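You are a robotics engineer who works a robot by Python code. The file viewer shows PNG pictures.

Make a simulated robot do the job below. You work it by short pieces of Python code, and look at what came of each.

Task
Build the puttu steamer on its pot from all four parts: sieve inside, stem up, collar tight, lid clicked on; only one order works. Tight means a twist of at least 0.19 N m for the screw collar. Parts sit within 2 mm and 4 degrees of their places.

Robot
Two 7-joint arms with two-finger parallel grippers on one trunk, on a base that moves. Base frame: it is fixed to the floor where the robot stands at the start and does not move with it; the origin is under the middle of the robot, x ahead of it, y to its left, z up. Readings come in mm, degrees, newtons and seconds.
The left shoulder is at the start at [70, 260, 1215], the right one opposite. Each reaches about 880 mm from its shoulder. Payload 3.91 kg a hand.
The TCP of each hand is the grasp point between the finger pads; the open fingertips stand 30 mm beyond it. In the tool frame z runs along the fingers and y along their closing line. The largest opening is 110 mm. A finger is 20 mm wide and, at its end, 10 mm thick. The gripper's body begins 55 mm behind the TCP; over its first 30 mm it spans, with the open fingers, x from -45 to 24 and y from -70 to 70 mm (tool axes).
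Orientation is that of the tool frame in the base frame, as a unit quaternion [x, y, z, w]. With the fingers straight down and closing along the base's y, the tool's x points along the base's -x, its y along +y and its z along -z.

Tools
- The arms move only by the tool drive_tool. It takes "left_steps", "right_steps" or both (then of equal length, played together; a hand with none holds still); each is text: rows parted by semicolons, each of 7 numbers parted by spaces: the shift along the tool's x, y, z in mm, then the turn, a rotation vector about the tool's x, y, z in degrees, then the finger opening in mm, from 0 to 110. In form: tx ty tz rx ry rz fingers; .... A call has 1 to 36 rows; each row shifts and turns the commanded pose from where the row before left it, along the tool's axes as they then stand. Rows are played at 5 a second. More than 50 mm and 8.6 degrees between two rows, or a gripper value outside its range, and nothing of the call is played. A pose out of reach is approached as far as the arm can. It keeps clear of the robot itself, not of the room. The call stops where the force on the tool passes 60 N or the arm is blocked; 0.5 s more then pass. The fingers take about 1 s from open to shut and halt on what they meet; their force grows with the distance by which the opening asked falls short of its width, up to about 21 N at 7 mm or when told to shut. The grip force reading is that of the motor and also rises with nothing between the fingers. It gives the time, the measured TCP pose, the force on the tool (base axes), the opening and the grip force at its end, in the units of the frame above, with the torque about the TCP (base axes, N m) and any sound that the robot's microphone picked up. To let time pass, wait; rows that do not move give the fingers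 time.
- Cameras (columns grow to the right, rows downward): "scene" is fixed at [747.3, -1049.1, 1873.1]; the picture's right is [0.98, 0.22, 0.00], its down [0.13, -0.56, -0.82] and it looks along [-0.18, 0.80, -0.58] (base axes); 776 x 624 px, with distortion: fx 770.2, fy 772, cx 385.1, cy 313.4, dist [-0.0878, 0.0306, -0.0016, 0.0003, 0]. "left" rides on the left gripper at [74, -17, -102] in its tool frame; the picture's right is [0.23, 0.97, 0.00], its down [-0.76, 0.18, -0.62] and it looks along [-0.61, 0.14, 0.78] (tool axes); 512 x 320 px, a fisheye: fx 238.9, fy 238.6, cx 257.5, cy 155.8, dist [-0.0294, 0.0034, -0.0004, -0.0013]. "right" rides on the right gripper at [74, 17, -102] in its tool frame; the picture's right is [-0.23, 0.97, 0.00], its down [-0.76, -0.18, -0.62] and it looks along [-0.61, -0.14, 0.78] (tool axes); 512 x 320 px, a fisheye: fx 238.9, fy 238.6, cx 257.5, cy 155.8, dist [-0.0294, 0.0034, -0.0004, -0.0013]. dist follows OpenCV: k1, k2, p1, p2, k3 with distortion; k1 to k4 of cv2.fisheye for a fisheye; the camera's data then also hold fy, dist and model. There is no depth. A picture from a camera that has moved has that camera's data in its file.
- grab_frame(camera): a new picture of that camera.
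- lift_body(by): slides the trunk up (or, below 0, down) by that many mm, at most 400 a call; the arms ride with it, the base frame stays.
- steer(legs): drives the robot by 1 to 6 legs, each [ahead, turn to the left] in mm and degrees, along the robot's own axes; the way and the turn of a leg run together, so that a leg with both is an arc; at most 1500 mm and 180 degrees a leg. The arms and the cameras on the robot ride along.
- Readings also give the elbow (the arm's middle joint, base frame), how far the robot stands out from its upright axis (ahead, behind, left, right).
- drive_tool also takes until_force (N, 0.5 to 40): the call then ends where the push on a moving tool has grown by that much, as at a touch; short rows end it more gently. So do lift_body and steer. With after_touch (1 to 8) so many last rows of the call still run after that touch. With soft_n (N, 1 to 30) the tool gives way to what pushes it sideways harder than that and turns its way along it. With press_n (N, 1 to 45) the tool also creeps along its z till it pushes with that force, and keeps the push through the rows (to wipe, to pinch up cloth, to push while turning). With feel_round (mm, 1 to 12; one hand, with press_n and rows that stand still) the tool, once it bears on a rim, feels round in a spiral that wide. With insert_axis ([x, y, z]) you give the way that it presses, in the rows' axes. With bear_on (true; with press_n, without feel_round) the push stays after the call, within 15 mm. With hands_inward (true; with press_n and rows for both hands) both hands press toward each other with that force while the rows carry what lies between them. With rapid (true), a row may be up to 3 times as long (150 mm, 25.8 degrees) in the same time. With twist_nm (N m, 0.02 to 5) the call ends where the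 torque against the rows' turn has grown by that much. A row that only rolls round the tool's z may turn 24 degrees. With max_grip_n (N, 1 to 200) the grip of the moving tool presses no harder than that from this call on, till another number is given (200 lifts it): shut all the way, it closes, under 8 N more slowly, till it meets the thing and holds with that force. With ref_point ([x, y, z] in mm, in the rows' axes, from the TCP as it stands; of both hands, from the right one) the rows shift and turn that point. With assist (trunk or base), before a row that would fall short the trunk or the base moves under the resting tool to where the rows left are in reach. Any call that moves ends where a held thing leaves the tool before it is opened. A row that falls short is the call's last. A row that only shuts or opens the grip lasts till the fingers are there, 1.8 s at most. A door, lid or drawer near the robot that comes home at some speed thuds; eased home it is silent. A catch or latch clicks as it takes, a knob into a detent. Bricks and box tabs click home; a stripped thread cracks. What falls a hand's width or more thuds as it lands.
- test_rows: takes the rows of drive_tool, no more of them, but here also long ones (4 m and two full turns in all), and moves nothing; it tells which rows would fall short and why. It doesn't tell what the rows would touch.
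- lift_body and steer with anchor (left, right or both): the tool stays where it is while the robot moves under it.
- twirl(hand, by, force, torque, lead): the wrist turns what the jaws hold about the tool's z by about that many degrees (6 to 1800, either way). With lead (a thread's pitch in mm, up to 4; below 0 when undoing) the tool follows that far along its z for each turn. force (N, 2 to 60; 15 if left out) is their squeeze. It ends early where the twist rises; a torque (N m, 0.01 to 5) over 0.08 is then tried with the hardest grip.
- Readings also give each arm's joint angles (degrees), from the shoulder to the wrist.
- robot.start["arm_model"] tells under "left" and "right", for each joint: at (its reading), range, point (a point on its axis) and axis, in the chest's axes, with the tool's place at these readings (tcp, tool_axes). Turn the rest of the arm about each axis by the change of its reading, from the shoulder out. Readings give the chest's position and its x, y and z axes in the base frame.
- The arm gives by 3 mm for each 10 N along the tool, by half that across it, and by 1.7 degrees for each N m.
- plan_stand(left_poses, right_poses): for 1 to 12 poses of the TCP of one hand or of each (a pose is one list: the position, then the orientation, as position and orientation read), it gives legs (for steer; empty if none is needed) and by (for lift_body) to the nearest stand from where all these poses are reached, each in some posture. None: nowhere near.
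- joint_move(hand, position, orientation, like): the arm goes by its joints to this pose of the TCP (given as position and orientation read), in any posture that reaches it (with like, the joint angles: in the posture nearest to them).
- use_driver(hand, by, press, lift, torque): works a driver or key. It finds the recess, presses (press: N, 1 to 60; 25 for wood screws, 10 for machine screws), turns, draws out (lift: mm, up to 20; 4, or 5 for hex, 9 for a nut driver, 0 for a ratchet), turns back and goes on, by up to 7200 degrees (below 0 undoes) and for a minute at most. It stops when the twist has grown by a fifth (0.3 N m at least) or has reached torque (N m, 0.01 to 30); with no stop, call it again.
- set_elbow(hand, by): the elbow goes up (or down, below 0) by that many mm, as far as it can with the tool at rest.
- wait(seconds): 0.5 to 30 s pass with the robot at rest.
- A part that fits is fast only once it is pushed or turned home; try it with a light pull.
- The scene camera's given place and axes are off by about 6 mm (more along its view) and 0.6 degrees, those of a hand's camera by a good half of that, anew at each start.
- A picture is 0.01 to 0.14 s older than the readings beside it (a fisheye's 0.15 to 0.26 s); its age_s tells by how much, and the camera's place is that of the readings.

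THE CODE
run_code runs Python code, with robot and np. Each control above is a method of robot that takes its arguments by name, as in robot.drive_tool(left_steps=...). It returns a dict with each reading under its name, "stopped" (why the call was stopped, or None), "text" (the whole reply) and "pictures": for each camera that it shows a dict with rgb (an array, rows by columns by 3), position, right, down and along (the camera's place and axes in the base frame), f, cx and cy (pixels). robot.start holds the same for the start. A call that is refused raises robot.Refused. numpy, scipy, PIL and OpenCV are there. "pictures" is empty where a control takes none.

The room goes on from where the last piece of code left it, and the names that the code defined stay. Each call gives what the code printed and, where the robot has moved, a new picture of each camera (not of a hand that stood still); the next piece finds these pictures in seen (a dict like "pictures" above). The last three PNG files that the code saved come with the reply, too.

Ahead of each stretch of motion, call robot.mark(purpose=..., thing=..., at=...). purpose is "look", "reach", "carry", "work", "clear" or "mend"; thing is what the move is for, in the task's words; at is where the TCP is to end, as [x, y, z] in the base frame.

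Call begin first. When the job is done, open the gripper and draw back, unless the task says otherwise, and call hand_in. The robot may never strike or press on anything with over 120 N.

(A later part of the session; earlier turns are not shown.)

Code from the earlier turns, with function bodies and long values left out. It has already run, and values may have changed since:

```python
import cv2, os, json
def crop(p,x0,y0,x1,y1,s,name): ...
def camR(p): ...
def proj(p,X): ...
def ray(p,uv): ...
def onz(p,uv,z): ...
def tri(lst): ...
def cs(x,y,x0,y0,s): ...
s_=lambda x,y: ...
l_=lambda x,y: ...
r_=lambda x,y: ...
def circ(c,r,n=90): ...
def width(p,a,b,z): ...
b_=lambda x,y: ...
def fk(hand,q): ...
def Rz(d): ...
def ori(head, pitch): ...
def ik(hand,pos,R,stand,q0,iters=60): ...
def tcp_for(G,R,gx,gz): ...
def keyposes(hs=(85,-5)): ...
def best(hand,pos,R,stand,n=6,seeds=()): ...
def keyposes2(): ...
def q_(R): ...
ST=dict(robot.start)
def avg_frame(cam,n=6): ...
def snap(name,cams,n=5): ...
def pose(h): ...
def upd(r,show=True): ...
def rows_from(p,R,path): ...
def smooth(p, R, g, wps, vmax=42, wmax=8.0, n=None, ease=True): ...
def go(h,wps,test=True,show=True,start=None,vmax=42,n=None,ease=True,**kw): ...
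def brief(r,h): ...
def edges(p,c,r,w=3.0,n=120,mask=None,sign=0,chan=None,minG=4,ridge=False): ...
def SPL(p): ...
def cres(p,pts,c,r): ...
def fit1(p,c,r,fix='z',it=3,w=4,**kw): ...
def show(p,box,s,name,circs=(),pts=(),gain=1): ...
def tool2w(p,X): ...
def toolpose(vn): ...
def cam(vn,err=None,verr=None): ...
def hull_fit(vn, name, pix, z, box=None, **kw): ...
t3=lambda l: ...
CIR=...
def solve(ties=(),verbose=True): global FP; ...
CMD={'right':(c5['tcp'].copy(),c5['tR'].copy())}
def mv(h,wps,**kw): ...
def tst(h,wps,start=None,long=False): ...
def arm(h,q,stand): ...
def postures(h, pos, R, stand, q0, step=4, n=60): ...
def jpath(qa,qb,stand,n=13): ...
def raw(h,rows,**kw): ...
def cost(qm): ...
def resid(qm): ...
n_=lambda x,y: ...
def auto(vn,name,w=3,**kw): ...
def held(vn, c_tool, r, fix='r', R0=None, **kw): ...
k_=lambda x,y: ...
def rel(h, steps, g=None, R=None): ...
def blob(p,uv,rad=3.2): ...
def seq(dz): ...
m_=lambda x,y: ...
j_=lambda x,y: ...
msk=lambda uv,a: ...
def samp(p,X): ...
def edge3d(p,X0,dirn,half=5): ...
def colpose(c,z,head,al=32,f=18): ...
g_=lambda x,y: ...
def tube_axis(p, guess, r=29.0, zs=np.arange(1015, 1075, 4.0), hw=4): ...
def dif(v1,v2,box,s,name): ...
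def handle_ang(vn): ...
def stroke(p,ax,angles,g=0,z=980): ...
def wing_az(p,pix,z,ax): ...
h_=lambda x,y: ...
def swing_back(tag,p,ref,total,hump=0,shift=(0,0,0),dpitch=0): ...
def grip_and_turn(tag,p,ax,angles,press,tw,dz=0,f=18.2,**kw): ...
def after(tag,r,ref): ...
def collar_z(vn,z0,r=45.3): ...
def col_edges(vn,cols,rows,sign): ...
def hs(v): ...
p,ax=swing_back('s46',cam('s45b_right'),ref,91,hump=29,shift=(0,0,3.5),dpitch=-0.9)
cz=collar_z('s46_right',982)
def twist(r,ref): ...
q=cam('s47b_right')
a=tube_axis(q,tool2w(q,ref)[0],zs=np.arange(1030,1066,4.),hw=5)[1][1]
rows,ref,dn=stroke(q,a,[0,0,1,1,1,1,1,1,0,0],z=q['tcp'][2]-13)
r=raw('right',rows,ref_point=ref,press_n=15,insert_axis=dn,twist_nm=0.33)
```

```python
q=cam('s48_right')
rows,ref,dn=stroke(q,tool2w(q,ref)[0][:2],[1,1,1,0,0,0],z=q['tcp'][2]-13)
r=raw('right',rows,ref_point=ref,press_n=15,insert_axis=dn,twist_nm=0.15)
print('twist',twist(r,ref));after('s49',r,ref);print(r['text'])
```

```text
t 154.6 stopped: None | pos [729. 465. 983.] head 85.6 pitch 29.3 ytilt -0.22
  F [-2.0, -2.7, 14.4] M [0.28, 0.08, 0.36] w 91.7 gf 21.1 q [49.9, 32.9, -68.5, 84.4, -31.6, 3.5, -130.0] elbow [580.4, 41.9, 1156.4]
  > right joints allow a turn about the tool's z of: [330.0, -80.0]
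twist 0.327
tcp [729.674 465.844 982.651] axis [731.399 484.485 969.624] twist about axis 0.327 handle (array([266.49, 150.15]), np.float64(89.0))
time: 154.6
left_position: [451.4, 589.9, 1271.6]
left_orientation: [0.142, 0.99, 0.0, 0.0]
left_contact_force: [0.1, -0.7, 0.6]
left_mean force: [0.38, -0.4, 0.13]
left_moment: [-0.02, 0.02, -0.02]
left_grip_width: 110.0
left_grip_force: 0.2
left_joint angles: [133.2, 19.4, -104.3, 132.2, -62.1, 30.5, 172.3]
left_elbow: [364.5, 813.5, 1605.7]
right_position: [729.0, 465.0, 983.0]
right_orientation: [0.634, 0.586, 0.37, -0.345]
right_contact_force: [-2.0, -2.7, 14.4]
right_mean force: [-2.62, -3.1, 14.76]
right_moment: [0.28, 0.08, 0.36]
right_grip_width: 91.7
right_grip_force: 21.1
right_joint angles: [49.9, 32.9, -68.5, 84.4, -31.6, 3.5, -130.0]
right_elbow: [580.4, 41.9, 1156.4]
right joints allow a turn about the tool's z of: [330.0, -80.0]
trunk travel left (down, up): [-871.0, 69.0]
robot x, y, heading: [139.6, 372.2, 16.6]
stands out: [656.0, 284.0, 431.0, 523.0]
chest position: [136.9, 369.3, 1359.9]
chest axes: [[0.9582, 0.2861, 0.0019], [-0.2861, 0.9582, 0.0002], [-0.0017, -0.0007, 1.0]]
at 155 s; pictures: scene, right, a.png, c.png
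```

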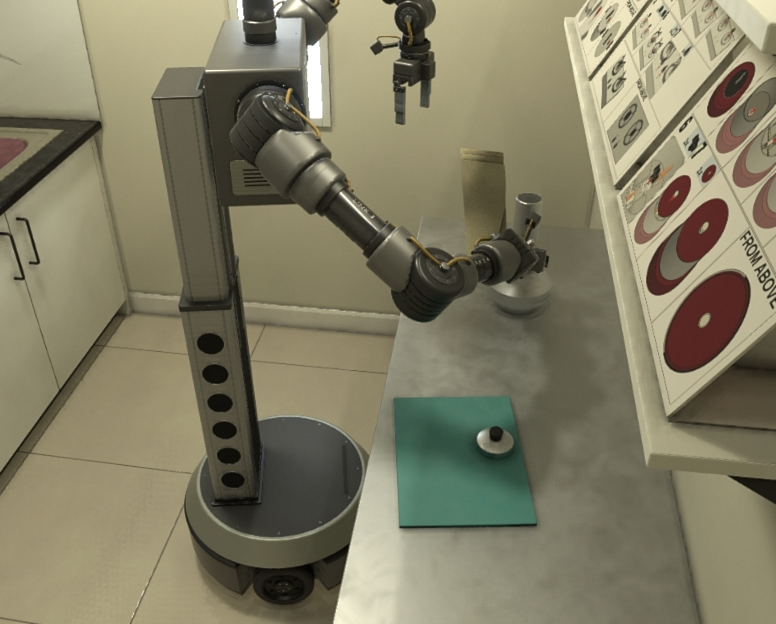

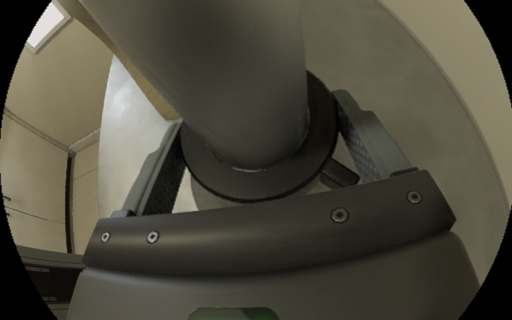

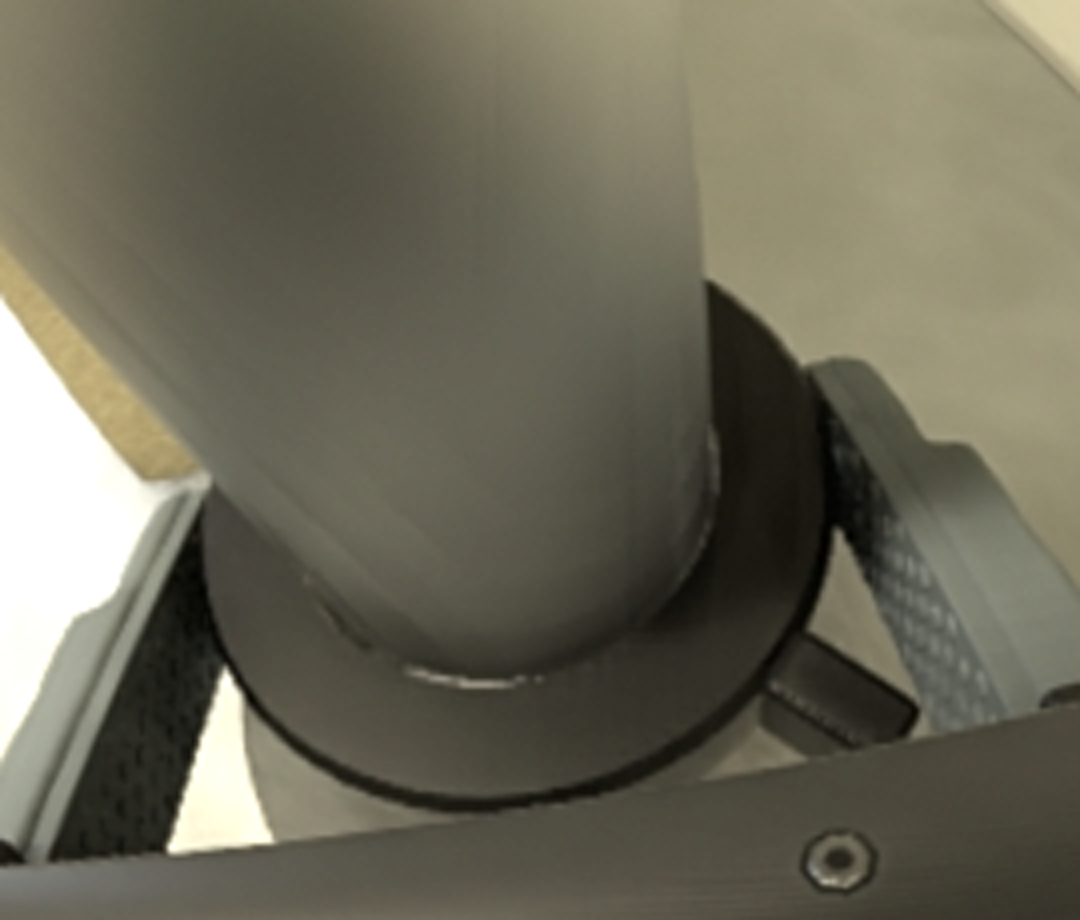

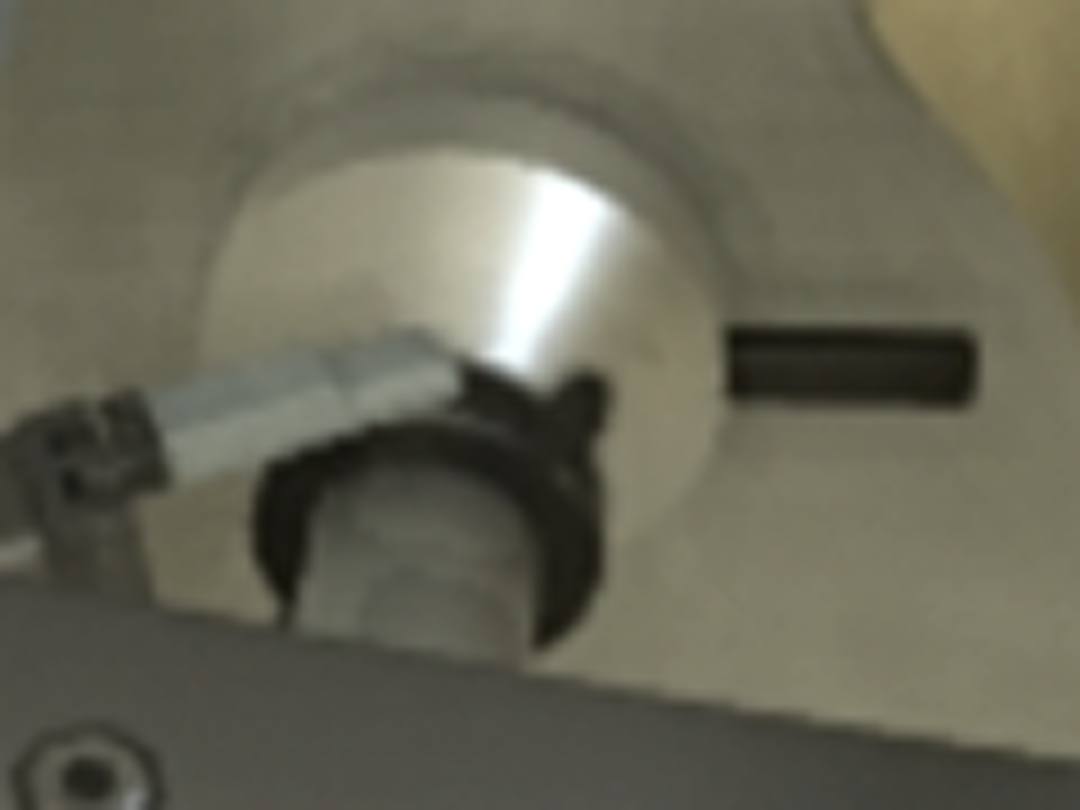

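```python
q=cam('s49_right')
rows,ref,dn=stroke(q,tool2w(q,ref)[0][:2],[1,1,1,1,0,0,0],z=q['tcp'][2]-13)
r=raw('right',rows,ref_point=ref,press_n=15,insert_axis=dn,twist_nm=0.15)
print('twist',twist(r,ref),r.get('right_mean force'));after('s50',r,ref)
```

```text
t 156.2 stopped: None | pos [728.2 465.5 982.1] head 81.7 pitch 29.4 ytilt -0.18
  F [-2.3, -2.7, 14.9] M [0.31, 0.07, 0.4] w 91.7 gf 20.9 q [48.2, 33.4, -67.7, 87.3, -29.4, -1.3, -128.2] elbow [575.5, 35.4, 1146.4]
  > right joints allow a turn about the tool's z of: [340.0, -80.0]
twist 0.366 [-2.09, -2.76, 14.69]
tcp [728.905 465.94  982.776] axis [731.89  484.415 969.761] twist about axis 0.366 handle (array([266.56, 150.26]), np.float64(88.81))
at 156 s; pictures: scene, right, a.png, c.png
```

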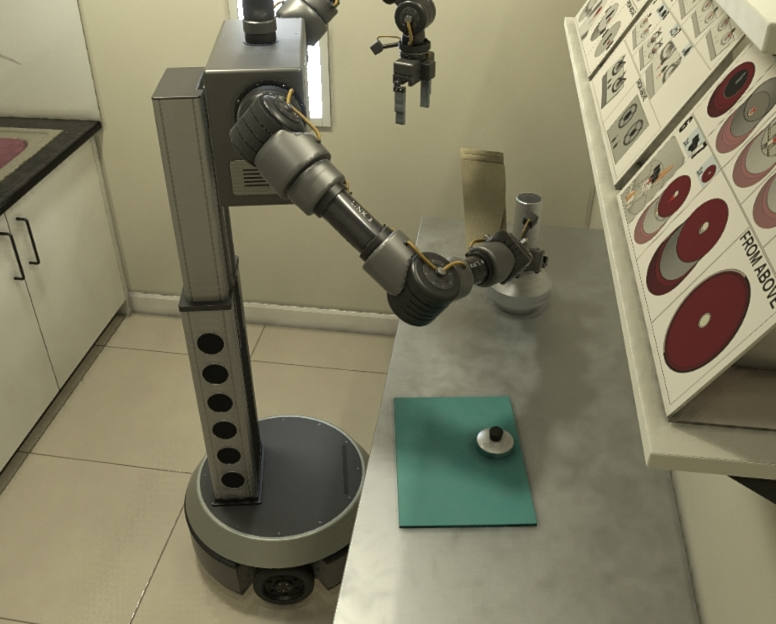

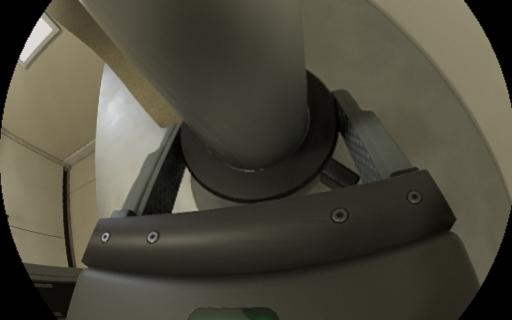

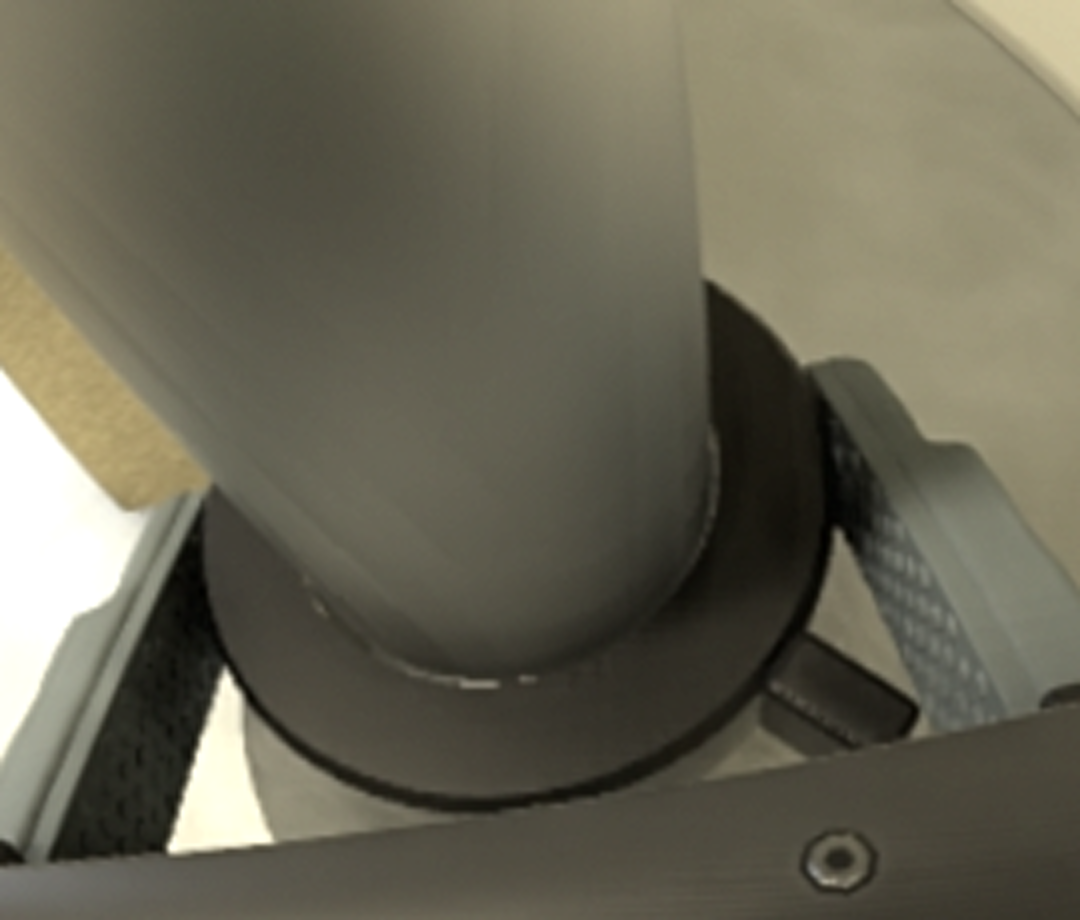

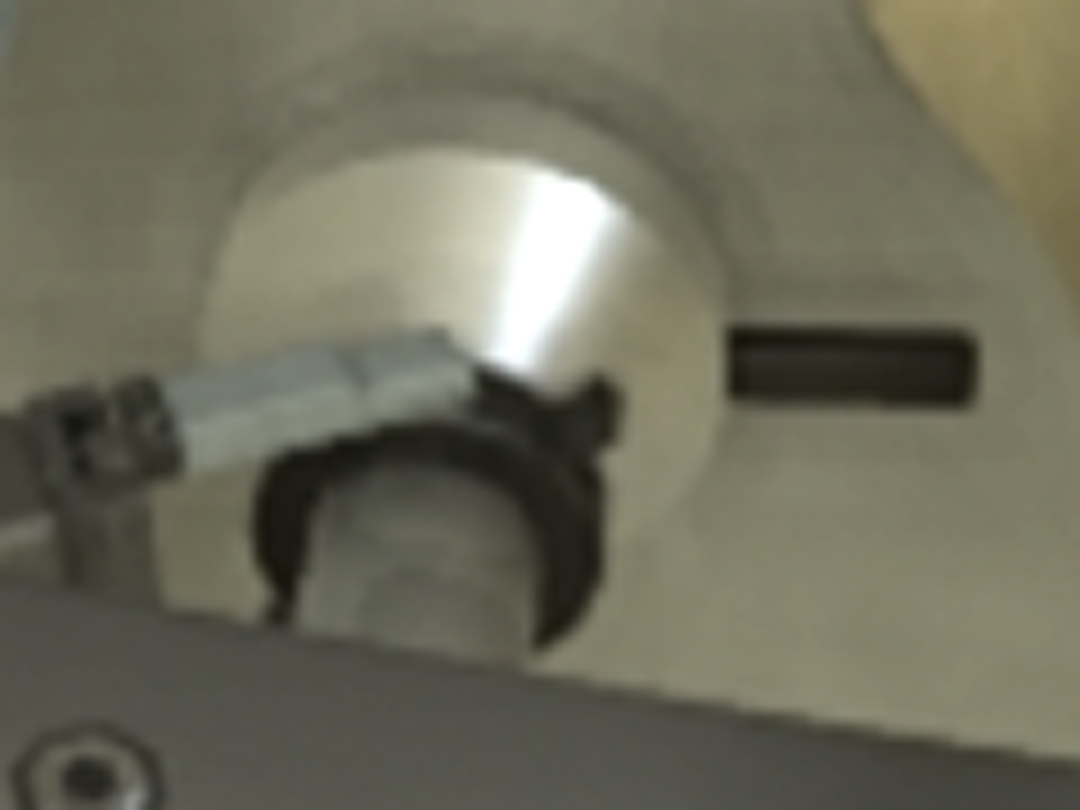

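```python
q=cam('s50_right');LD=CIR['lid'][:2].copy();AX=np.array([731.0,484.3])
def lidpose(c,z,head=20,al=70,f=5.0): return colpose(c,z,head,al,f)
u=np.array([np.cos(np.radians(81.7)),np.sin(np.radians(81.7)),0])
W=[(q['tcp']-75*u+[0,0,35],ori(78,33),80),([700,200,1030],ori(48,52),50),(*lidpose(LD,965),44),(*lidpose(LD,912),40),(*lidpose(LD,970),0),(*lidpose([715,200],1100),0),(*lidpose([735,400],1185),0),(*lidpose(AX,1185),0),(*lidpose(AX,1155),0),(*lidpose(AX-[60,20],1215),0)]
print(tst('right',W,start=(q['tcp'],q['tR']),long=True))
for al in(70,):
    R=ori(20,al);print([ (Rz(-20)@R@np.array(v)).round(1) for v in([-9.5,0,30],[9.5,0,30],[70,16,-97])])
```

```text
every row is in reach
[array([  1.3,   0. , -31.4]), array([ 19.2,   0. , -24.9]), array([ 32.6, -16. , 115.1])]
at 156 s; pictures: scene
```

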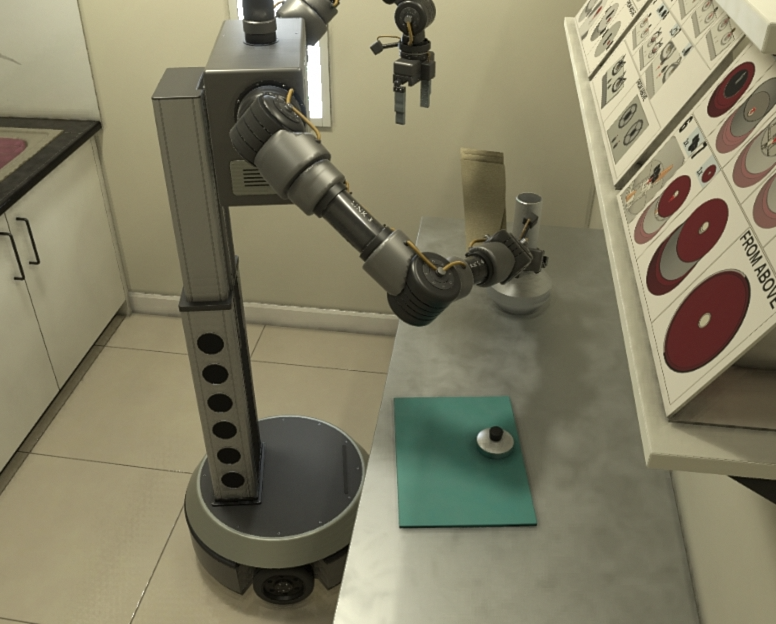

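```python
robot.mark(purpose='clear',thing='collar',at=(q['tcp']-75*u+[0,0,30]).round(1).tolist())
up=q['tR'].T@[0,0,1.]
r=raw('right','%.2f %.2f %.2f 0 0 0 110; 0 0 0 0 0 0 110'%tuple(4*up))
snap('s51',['right','left'],4);p=cam('s51_right');CMD['right']=(p['tcp'].copy(),p['tR'].copy());print('hole-shoulder',hs('s51_left'),handle_ang('s51_left'))
robot.mark(purpose='reach',thing='lid',at=lidpose(LD,912)[0].round(1).tolist())
r=mv('right',[(p['tcp']-75*u+[0,0,30],ori(81,31),110),([700,190,1020],ori(48,52),70),([718,10,975],ori(23,68),46),(*lidpose(LD,950),44)])
snap('s52',['right','scene','left'],5)
p=cam('s52_right');print(p['tcp'])
c,rr,pts,sd=fit1(p,CIR['lid'][:3],33.5,w=5,sign=-1,chan=[1,-.5,0]);print(c,rr,len(pts),sd,'rel',Rz(-20)@(c-p['tcp']))
c2,rr,pts2,sd=fit1(p,np.r_[c[:2],898.7],9.4,w=3,sign=-1);print(c2,rr,len(pts2),sd,'rel',Rz(-20)@(c2-p['tcp']))
show(p,(160,20,360,200),5,'a.png',pts=[pts,pts2],gain=1.2)
show(cam('s52_scene'),(470,180,580,320),7,'b.png',gain=1.3)
```

```text
t 157.7 stopped: None | pos [727.1 466.3 977.6] head 80.9 pitch 30.2 ytilt -0.46
  F [0.1, -0.8, -0.8] M [0.0, -0.01, 0.01] w 109.9 gf 0.1 q [47.7, 33.3, -67.8, 87.9, -29.1, -3.0, -127.6] elbow [577.1, 36.7, 1147.0]
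  > right joints allow a turn about the tool's z of: [330.0, -80.0]
hole-shoulder 34.66 (array([266.06, 150.  ]), np.float64(89.02))
t 161.9 stopped: None | pos [723.  -15.4 951.4] head 20.2 pitch 69.6 ytilt 0.01
  F [-0.4, -0.2, -0.5] M [0.01, -0.03, -0.04] w 43.6 gf 0.0 q [40.1, 77.1, -63.1, 100.4, -49.0, -17.9, -81.0] elbow [464.6, -181.6, 1283.1]
  > right joints allow a turn about the tool's z of: [250.0, -90.0]
[723.309 -14.866 951.415]
[727.021 -12.277 873.188] 33.831947216815244 101 0.13310106536883728 rel [  4.374   1.162 -78.226]
[726.463 -12.1   898.7  ] 9.57782759945214 63 0.1738476774218451 rel [  3.91    1.52  -52.715]
at 162 s; pictures: scene, right, a.png, b.png
```

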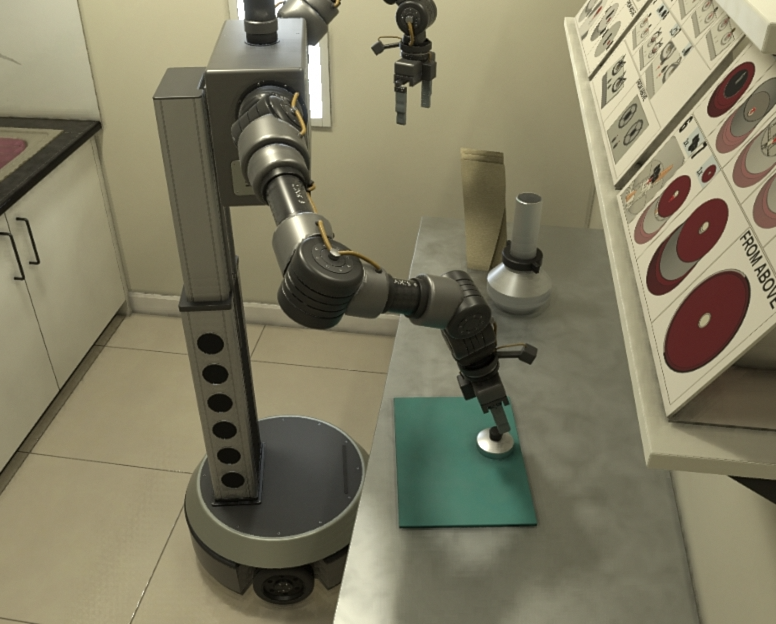

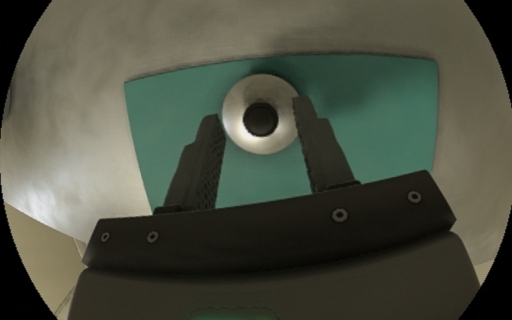

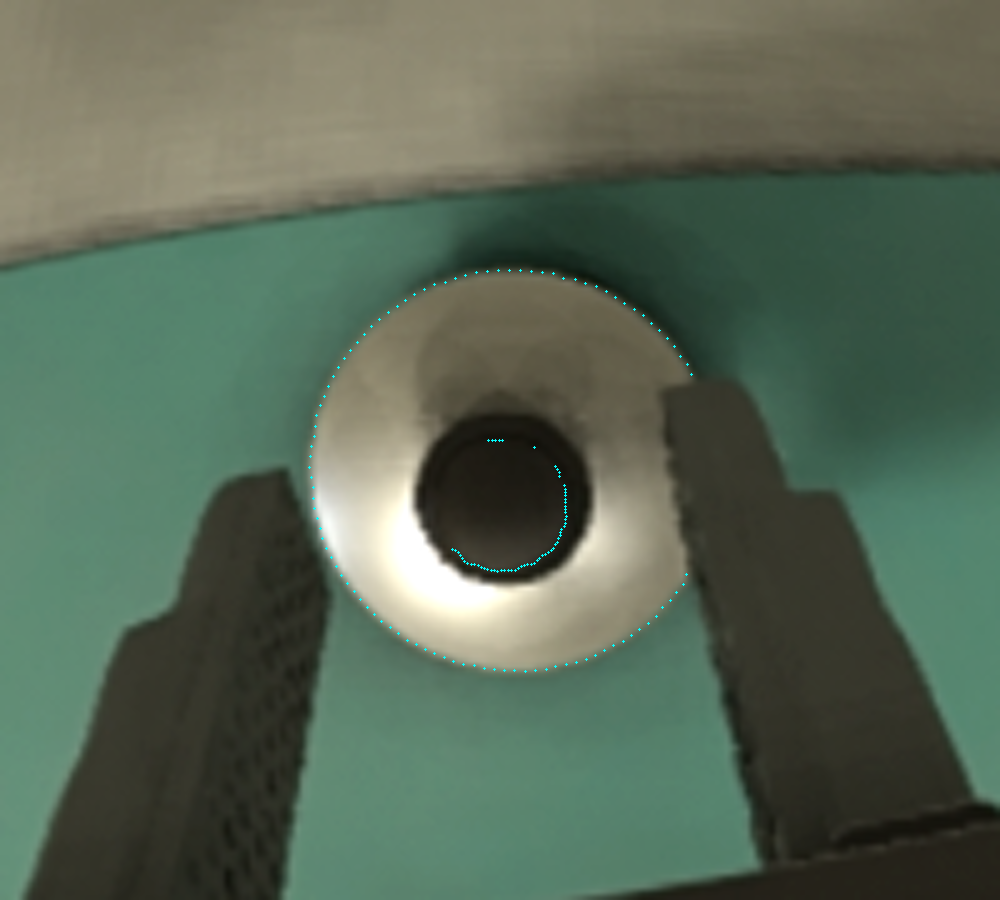

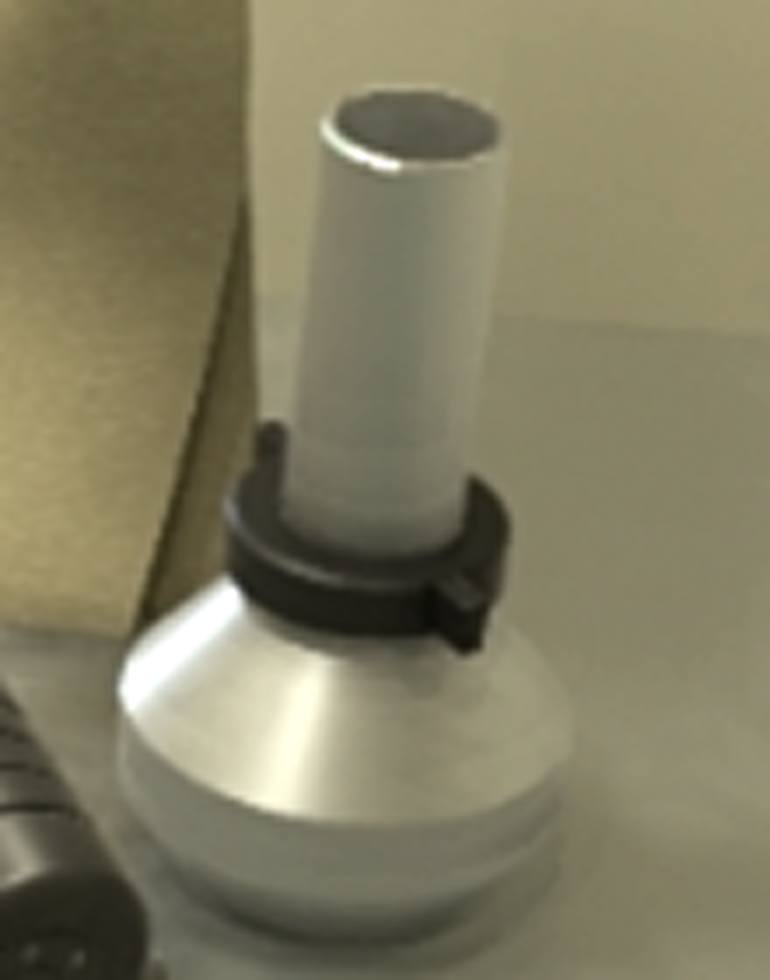

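```python
p23=cam('s23_right');kb=[cs(x,y,180,20,5) for x,y in[(878,203),(835,186),(915,188)]]
for z in(876,878,880,882):print(z,np.hypot(*(onz(p23,kb,z)[:,:2]-CIR['lid'][:2]).T).round(1))
d=Rz(20)@np.array([-0.7,1.2,0]);CMD['right']=(p['tcp'].copy(),p['tR'].copy())
r=raw('right',rel('right',[(d[0],d[1],-8,44),(0,0,-12,42),(0,0,-10,40),(0,0,-5,38),(0,0,-3,38)]),until_force=4)
snap('s53',['right'],4);p=cam('s53_right')
c,rr,pts,sd=fit1(p,c,33.6,w=5,fix='r',sign=-1,chan=[1,-.5,0]);print(c,rr,len(pts),sd,'rel',Rz(-20)@(c-p['tcp']))
show(p,(160,20,360,200),5,'a.png',pts=[pts],gain=1.2)
```

```text
876 [6.7 7.7 8.5]
878 [8.4 9.  8.6]
880 [10.2 10.4  9.1]
882 [12.  12.   9.9]
t 164.2 stopped: None | pos [723.1 -14.6 913.8] head 20.4 pitch 69.8 ytilt 0.01
  F [-0.4, 0.1, 0.6] M [-0.01, -0.01, 0.03] w 38.1 gf 0.0 q [39.3, 74.4, -68.0, 96.1, -42.8, -17.9, -84.0] elbow [470.9, -176.3, 1265.9]
  > right joints allow a turn about the tool's z of: [260.0, -90.0]
[726.582 -13.688 873.801] 33.6 84 0.159461641665052 rel [  3.218  -0.904 -39.961]
at 164 s; pictures: scene, right, a.png
```

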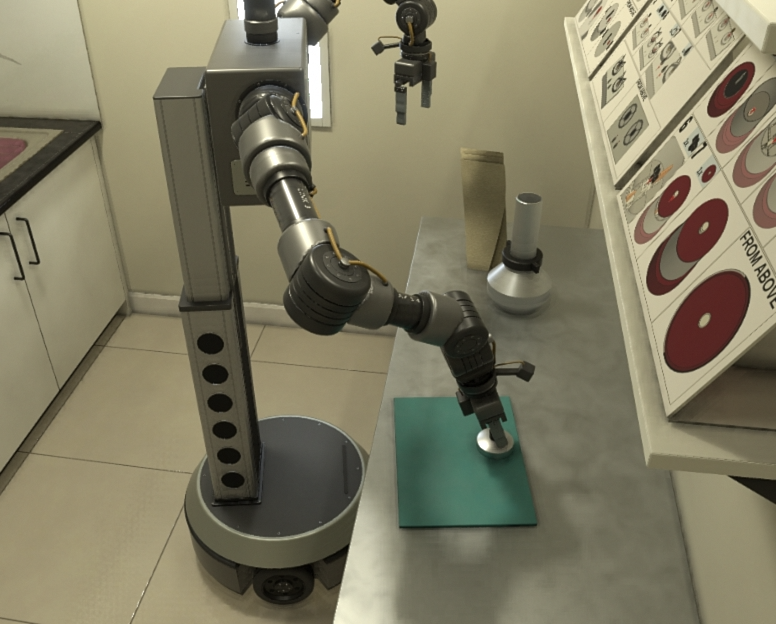

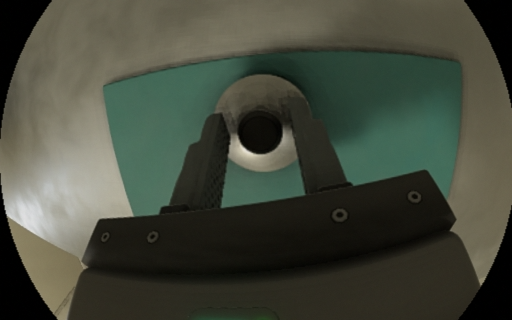

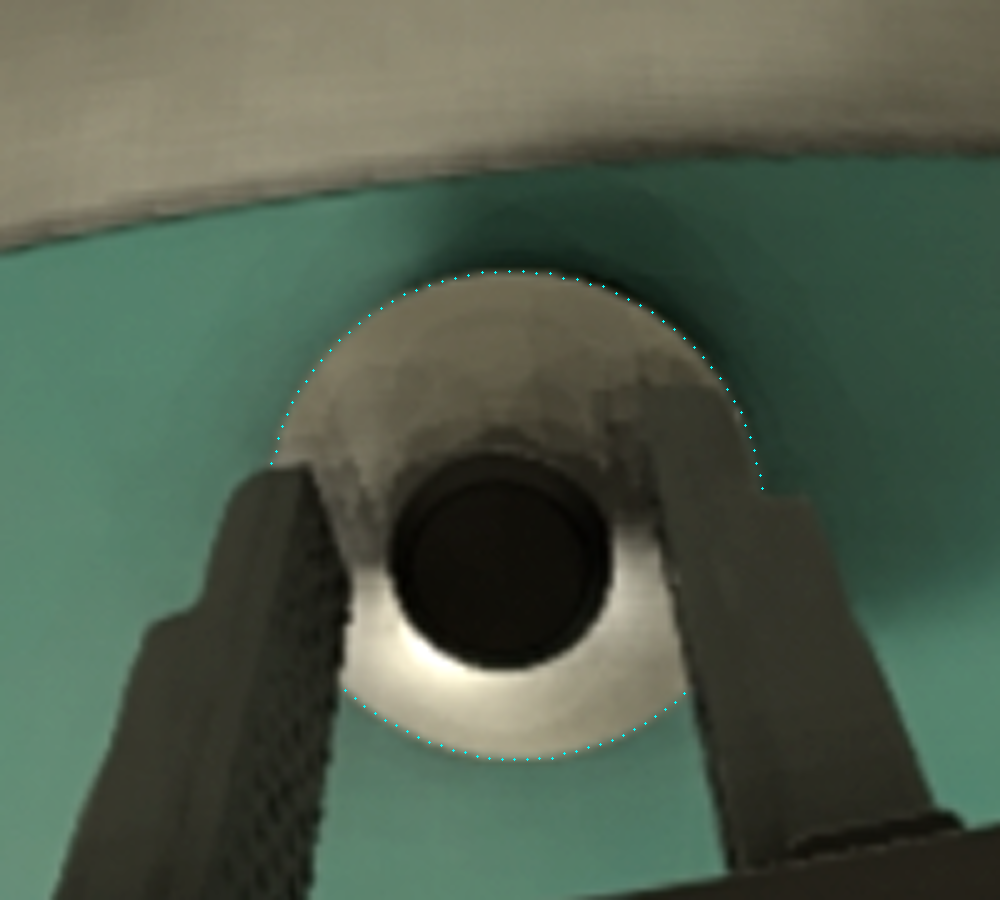

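```python
d=Rz(20)@np.array([-1.0,-0.9,-0.5])
r=raw('right',rel('right',[(*d,33)],R=p['tR'])+'; 0 0 0 0 0 0 0')
snap('s54',['right'],4);p=cam('s54_right')
c,rr,pts,sd=fit1(p,c,33.6,w=4,fix='r',sign=-1,chan=[1,-.5,0]);print(c,rr,len(pts),sd,'rel',Rz(-20)@(c-p['tcp']))
LC=(c-p['tcp'])@p['tR'];LR=p['tR'].copy();LUP=LR.T@[0,0,1.];print(LC,LUP)
if 20<ST['right_grip_width']<28:
    CMD['right']=(p['tcp'].copy(),p['tR'].copy())
    def lidat(cxy,zbot,R=LR): return np.r_[cxy,zbot+17.0]-R@LC
    robot.mark(purpose='carry',thing='lid',at=lidat(AX,1106).round(1).tolist())
    r=mv('right',[(p['tcp']+[-2,6,45],LR,0),([718,200,1095],LR,0),(lidat([745,410],1128),LR,0)])
    snap('s55',['right','scene'],5);p=cam('s55_right');print(p['tcp'])
    show(p,(90,30,340,210),5,'a.png',circs=[([*AX,1118],27.1),(tool2w(p,LC)[0],33.6)],gain=1.2)
```

```text
t 164.9 stopped: None | pos [722.4 -15.4 911.9] head 20.4 pitch 69.8 ytilt -0.12
  F [-0.1, 0.2, 0.4] M [0.02, 0.01, 0.02] w 24.5 gf 21.2 q [39.1, 74.5, -68.0, 96.0, -42.6, -17.7, -84.1] elbow [468.2, -177.5, 1270.2]
  > right joints allow a turn about the tool's z of: [260.0, -90.0]
[726.534 -13.86  872.876] 33.6 83 0.18756577938301194 rel [  3.985   0.077 -39.248]
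[-9.806 -0.01  38.211] [ 0.345 -0.001 -0.939]
t 168.6 stopped: None | pos [ 742.2  406.9 1184. ] head 20.2 pitch 69.8 ytilt 0.10
  F [-0.1, -0.3, -0.5] M [0.02, -0.04, -0.02] w 24.5 gf 20.5 q [112.2, 18.9, -109.8, 101.3, -69.7, -1.7, -11.6] elbow [637.8, 148.3, 1487.7]
  > right joints allow a turn about the tool's z of: [180.0, -170.0]
[ 741.831  407.411 1184.55 ]
at 169 s; pictures: scene, right, a.png
```

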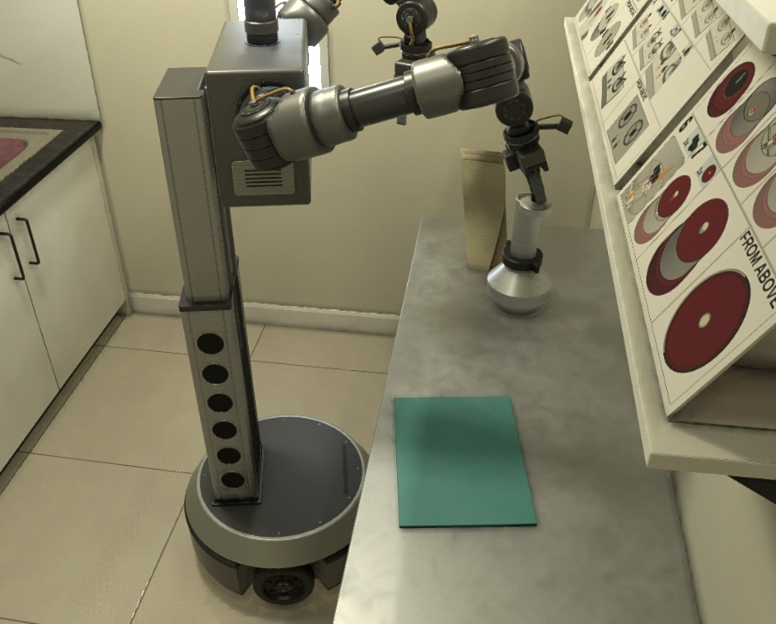

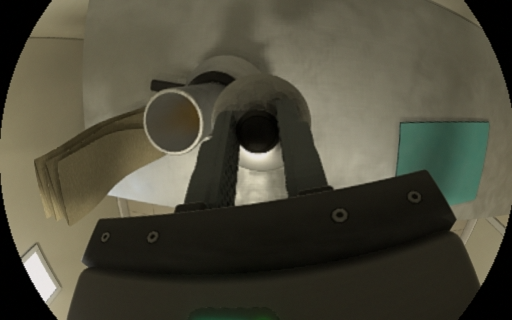

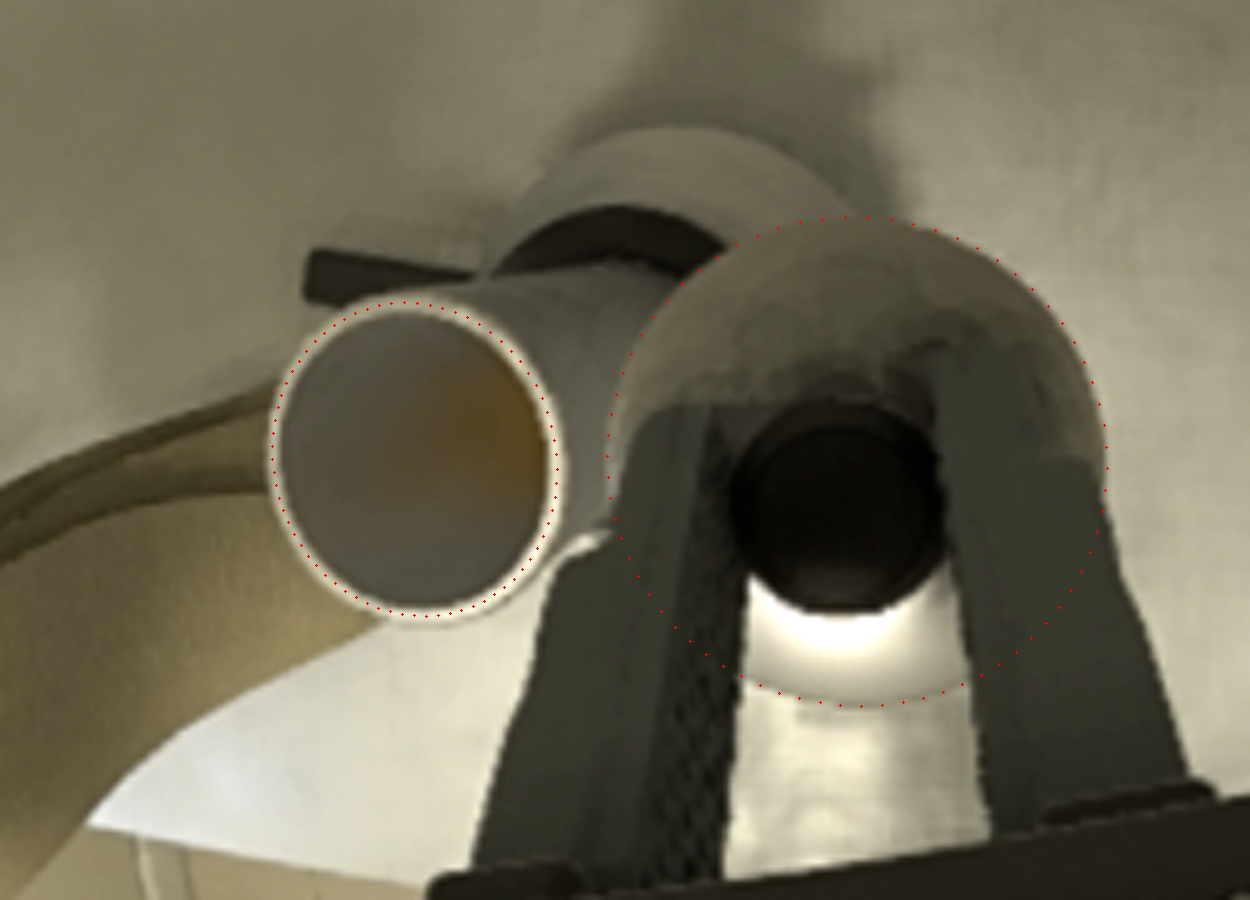

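```python
for z in(1116.5,1118,1119.5):
    c,rr,pts,sd=fit1(p,[*AX,z],27.1,w=2,ridge=True);print(c,rr,len(pts),sd)
TT,rr,pts,sd=fit1(p,[*AX,1118],27.1,w=2,ridge=True)
CMD['right']=(p['tcp'].copy(),p['tR'].copy())
Rl=ori(20.2,69.85);Rl=Rz(0)@LR
tg=lidat(TT[:2],1122.5)
r=mv('right',[(tg+[3,-18,6],LR,0),(tg,LR,0)],vmax=22)
snap('s56',['right','scene'],6);p=cam('s56_right');print(p['tcp'],tg,'lid',tool2w(p,LC))
show(p,(130,20,380,210),5,'a.png',circs=[([*TT[:2],981],45.3),([*TT[:2],905],75),(tool2w(p,LC)[0],33.6)],gain=1.2)
show(cam('s56_scene'),(495,165,565,240),12,'b.png',gain=1.3)
```

```text
[ 730.343  484.946 1116.5  ] 27.334652849962385 120 0.13293194254586863
[ 730.73   484.281 1118.   ] 27.11215034805244 120 0.13231342624050524
[ 731.115  483.614 1119.5  ] 26.88874232421568 120 0.1313332774170475
t 170.3 stopped: None | pos [ 727.9  484.8 1176.5] head 20.2 pitch 69.8 ytilt 0.21
  F [0.2, 0.0, -1.3] M [0.01, 0.01, 0.01] w 24.5 gf 20.7 q [110.1, 7.3, -109.3, 91.8, -69.6, -0.5, -9.0] elbow [630.5, 224.6, 1482.6]
  > right joints allow a turn about the tool's z of: [180.0, -180.0]
[ 727.723  484.867 1176.701] [ 727.012  482.846 1178.748] lid [[ 731.477  486.176 1137.453]]
at 170 s; pictures: scene, right, a.png, b.png
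```

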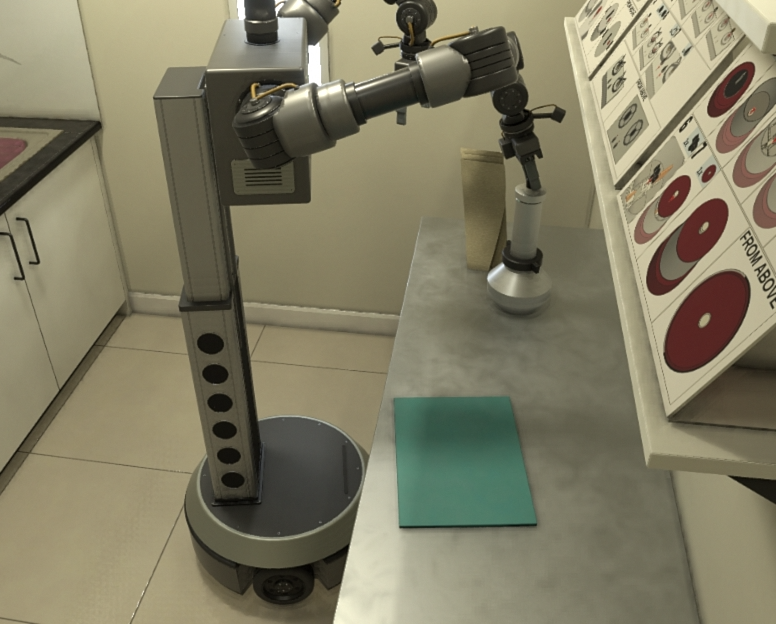

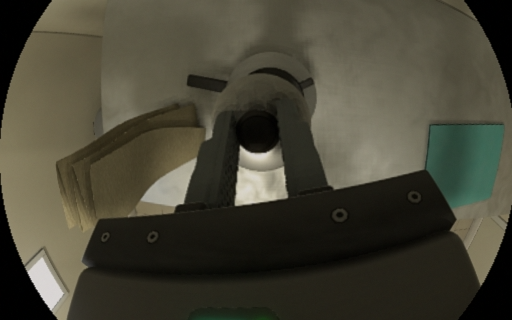

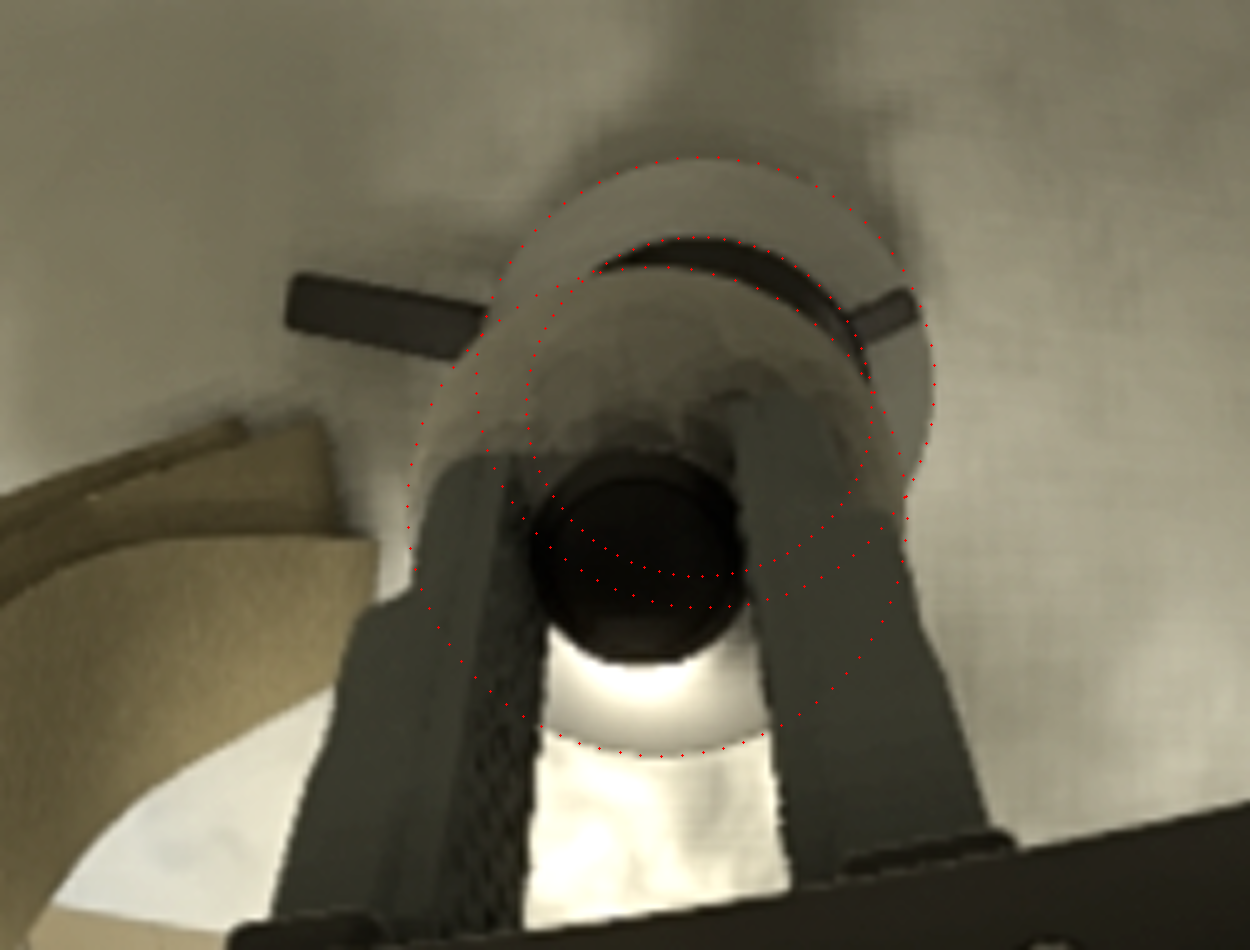

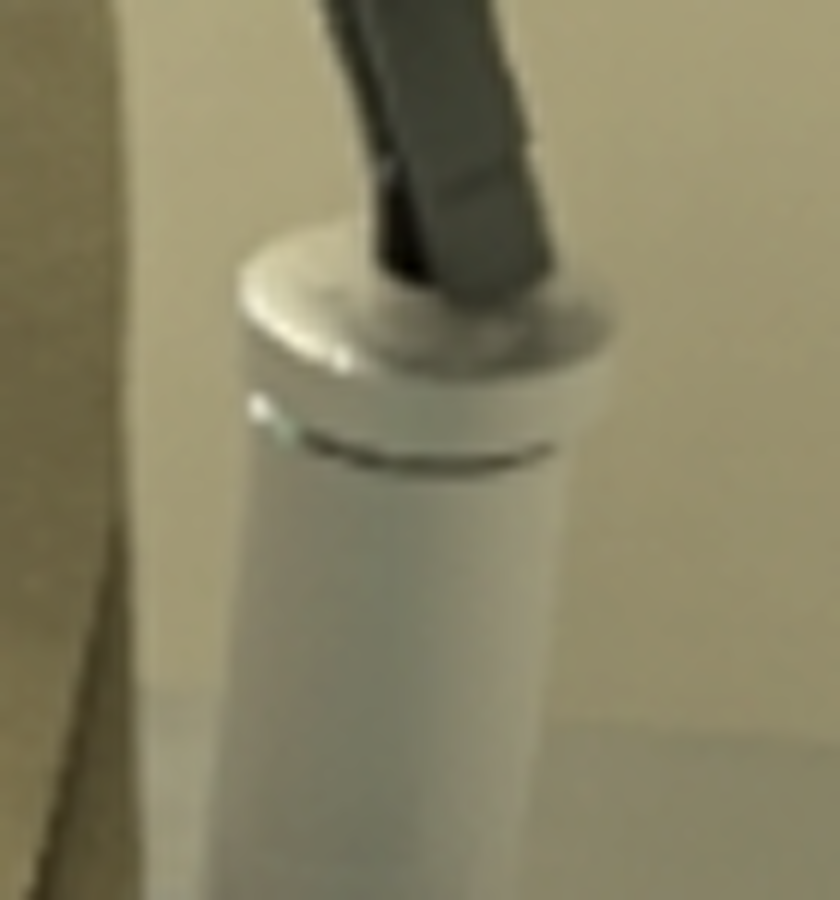

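```python
pa=cam('s55_right');pb=cam('s56_right')
def outl(p,z,r,lid,amin=-80,amax=110):
    out={}
    luv=proj(p,circ(lid,36,72))
    for ang in range(amin,amax,4):
        u=np.array([np.cos(np.radians(ang)),np.sin(np.radians(ang)),0]);X0=np.r_[TT[:2],z]+r*u;uv=proj(p,X0)[0]
        if cv2.pointPolygonTest(luv.astype(np.float32),(float(uv[0]),float(uv[1])),False)>=0:continue
        s,g=edge3d(p,X0,u,4)
        if abs(g)>2.5:out[ang]=(s,g)
    return out
for z,r_ in((979,45.5),(905,75)):
    A_=outl(pa,z,r_,tool2w(pa,LC)[0]);B_=outl(pb,z,r_,tool2w(pb,LC)[0])
    ks=[k for k in A_ if k in B_ and A_[k][1]*B_[k][1]>0]
    print(z,[(k,round(A_[k][0],1),round(B_[k][0],1)) for k in ks])
    print('  only b',[(k,round(B_[k][0],1)) for k in B_ if k not in ks])
ha=onz(pa,[cs(313,251,90,30,5),cs(304,298,90,30,5)],915);hb=onz(pb,[cs(296,274,130,20,5),cs(286,324,130,20,5)],915);print('handle tip',ha,hb,hb-ha)
c,rr,pts,sd=fit1(pb,tool2w(pb,LC)[0],33.6,w=2,fix='z',minG=3);print('lid',c,rr,len(pts),sd)
sc=cam('s56_scene');print(proj(sc,[[*TT[:2],1137.4],[*TT[:2],1118]]),cs(430,295,495,165,12))
```

```text
979 [(-28, np.float64(0.5), np.float64(0.0)), (-24, np.float64(0.2), np.float64(-0.1)), (-20, np.float64(0.3), np.float64(0.2)), (-16, np.float64(0.3), np.float64(0.3)), (-12, np.float64(-0.2), np.float64(-0.4)), (-8, np.float64(0.0), np.float64(-0.2)), (-4, np.float64(-0.3), np.float64(-0.1)), (0, np.float64(0.1), np.float64(-0.1)), (4, np.float64(0.2), np.float64(-0.3)), (8, np.float64(0.2), np.float64(-0.4)), (12, np.float64(0.2), np.float64(-0.2)), (16, np.float64(0.2), np.float64(0.0)), (20, np.float64(-0.1), np.float64(-0.2)), (24, np.float64(-0.3), np.float64(-0.2)), (28, np.float64(-0.4), np.float64(-0.3))]
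  only b [(-56, np.float64(-1.9)), (-52, np.float64(0.8)), (-48, np.float64(0.9)), (-44, np.float64(0.2)), (-40, np.float64(0.1)), (-36, np.float64(0.1)), (-32, np.float64(-0.1))]
905 [(-40, np.float64(-0.3), np.float64(-0.8)), (-36, np.float64(-0.1), np.float64(-0.6)), (-28, np.float64(-0.7), np.float64(-1.0)), (-16, np.float64(-1.1), np.float64(-1.1)), (-12, np.float64(-1.2), np.float64(-1.0)), (-8, np.float64(-1.0), np.float64(-1.0)), (-4, np.float64(-0.7), np.float64(-0.8)), (0, np.float64(-1.1), np.float64(-0.7)), (4, np.float64(-1.6), np.float64(-0.7)), (8, np.float64(-1.4), np.float64(-0.8)), (12, np.float64(-1.3), np.float64(-0.7)), (16, np.float64(-0.7), np.float64(-1.1)), (20, np.float64(0.0), np.float64(-0.9)), (24, np.float64(-0.8), np.float64(-0.9)), (28, np.float64(-1.0), np.float64(-0.7)), (32, np.float64(-0.6), np.float64(-0.8))]
  only b [(-80, np.float64(-0.3)), (-76, np.float64(-0.7)), (-72, np.float64(-0.7)), (-68, np.float64(-0.6)), (-64, np.float64(-0.6)), (-60, np.float64(-0.7)), (-56, np.float64(-1.2)), (-52, np.float64(3.5)), (-48, np.float64(2.4)), (-44, np.float64(-0.7)), (36, np.float64(-0.6)), (40, np.float64(-0.5)), (44, np.float64(-1.0)), (48, np.float64(-0.4)), (60, np.float64(-0.2)), (64, np.float64(-0.2)), (68, np.float64(-0.4))]
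handle tip [[752.379 618.28  915.   ]
 [735.119 620.636 915.   ]] [[752.05  621.829 915.   ]
 [735.009 623.557 915.   ]] [[-0.329  3.55   0.   ]
 [-0.11   2.921  0.   ]]
lid [ 731.426  486.338 1137.453] 33.63253085216528 63 0.24270391673590383
[[529.882 189.795]
 [528.933 197.947]] [530.375 189.125]
at 170 s; pictures: none, as the robot has not moved
```

```python
print(LC,LR,LUP,TT,AX)
print(CMD['right'])
snap('s57',['right','scene'],3)
p=cam('s57_right'); print(p['tcp'],p['tR'])
show(cam('s57_scene'),(495,165,565,240),12,'a.png')
show(p,(130,20,380,210),5,'b.png')
```

```text
[-9.806 -0.01  38.211] [[ 0.881  0.347  0.323]
 [ 0.325 -0.938  0.121]
 [ 0.345 -0.001 -0.939]] [ 0.345 -0.001 -0.939] [ 730.73   484.281 1118.   ] [731.  484.3]
(array([ 727.012,  482.846, 1178.748]), array([[ 0.881,  0.347,  0.323],
       [ 0.325, -0.938,  0.121],
       [ 0.345, -0.001, -0.939]]))
[ 727.723  484.867 1176.701] [[ 0.881  0.345  0.324]
 [ 0.324 -0.939  0.117]
 [ 0.345  0.002 -0.939]]
at 170 s; pictures: a.png, b.png
```

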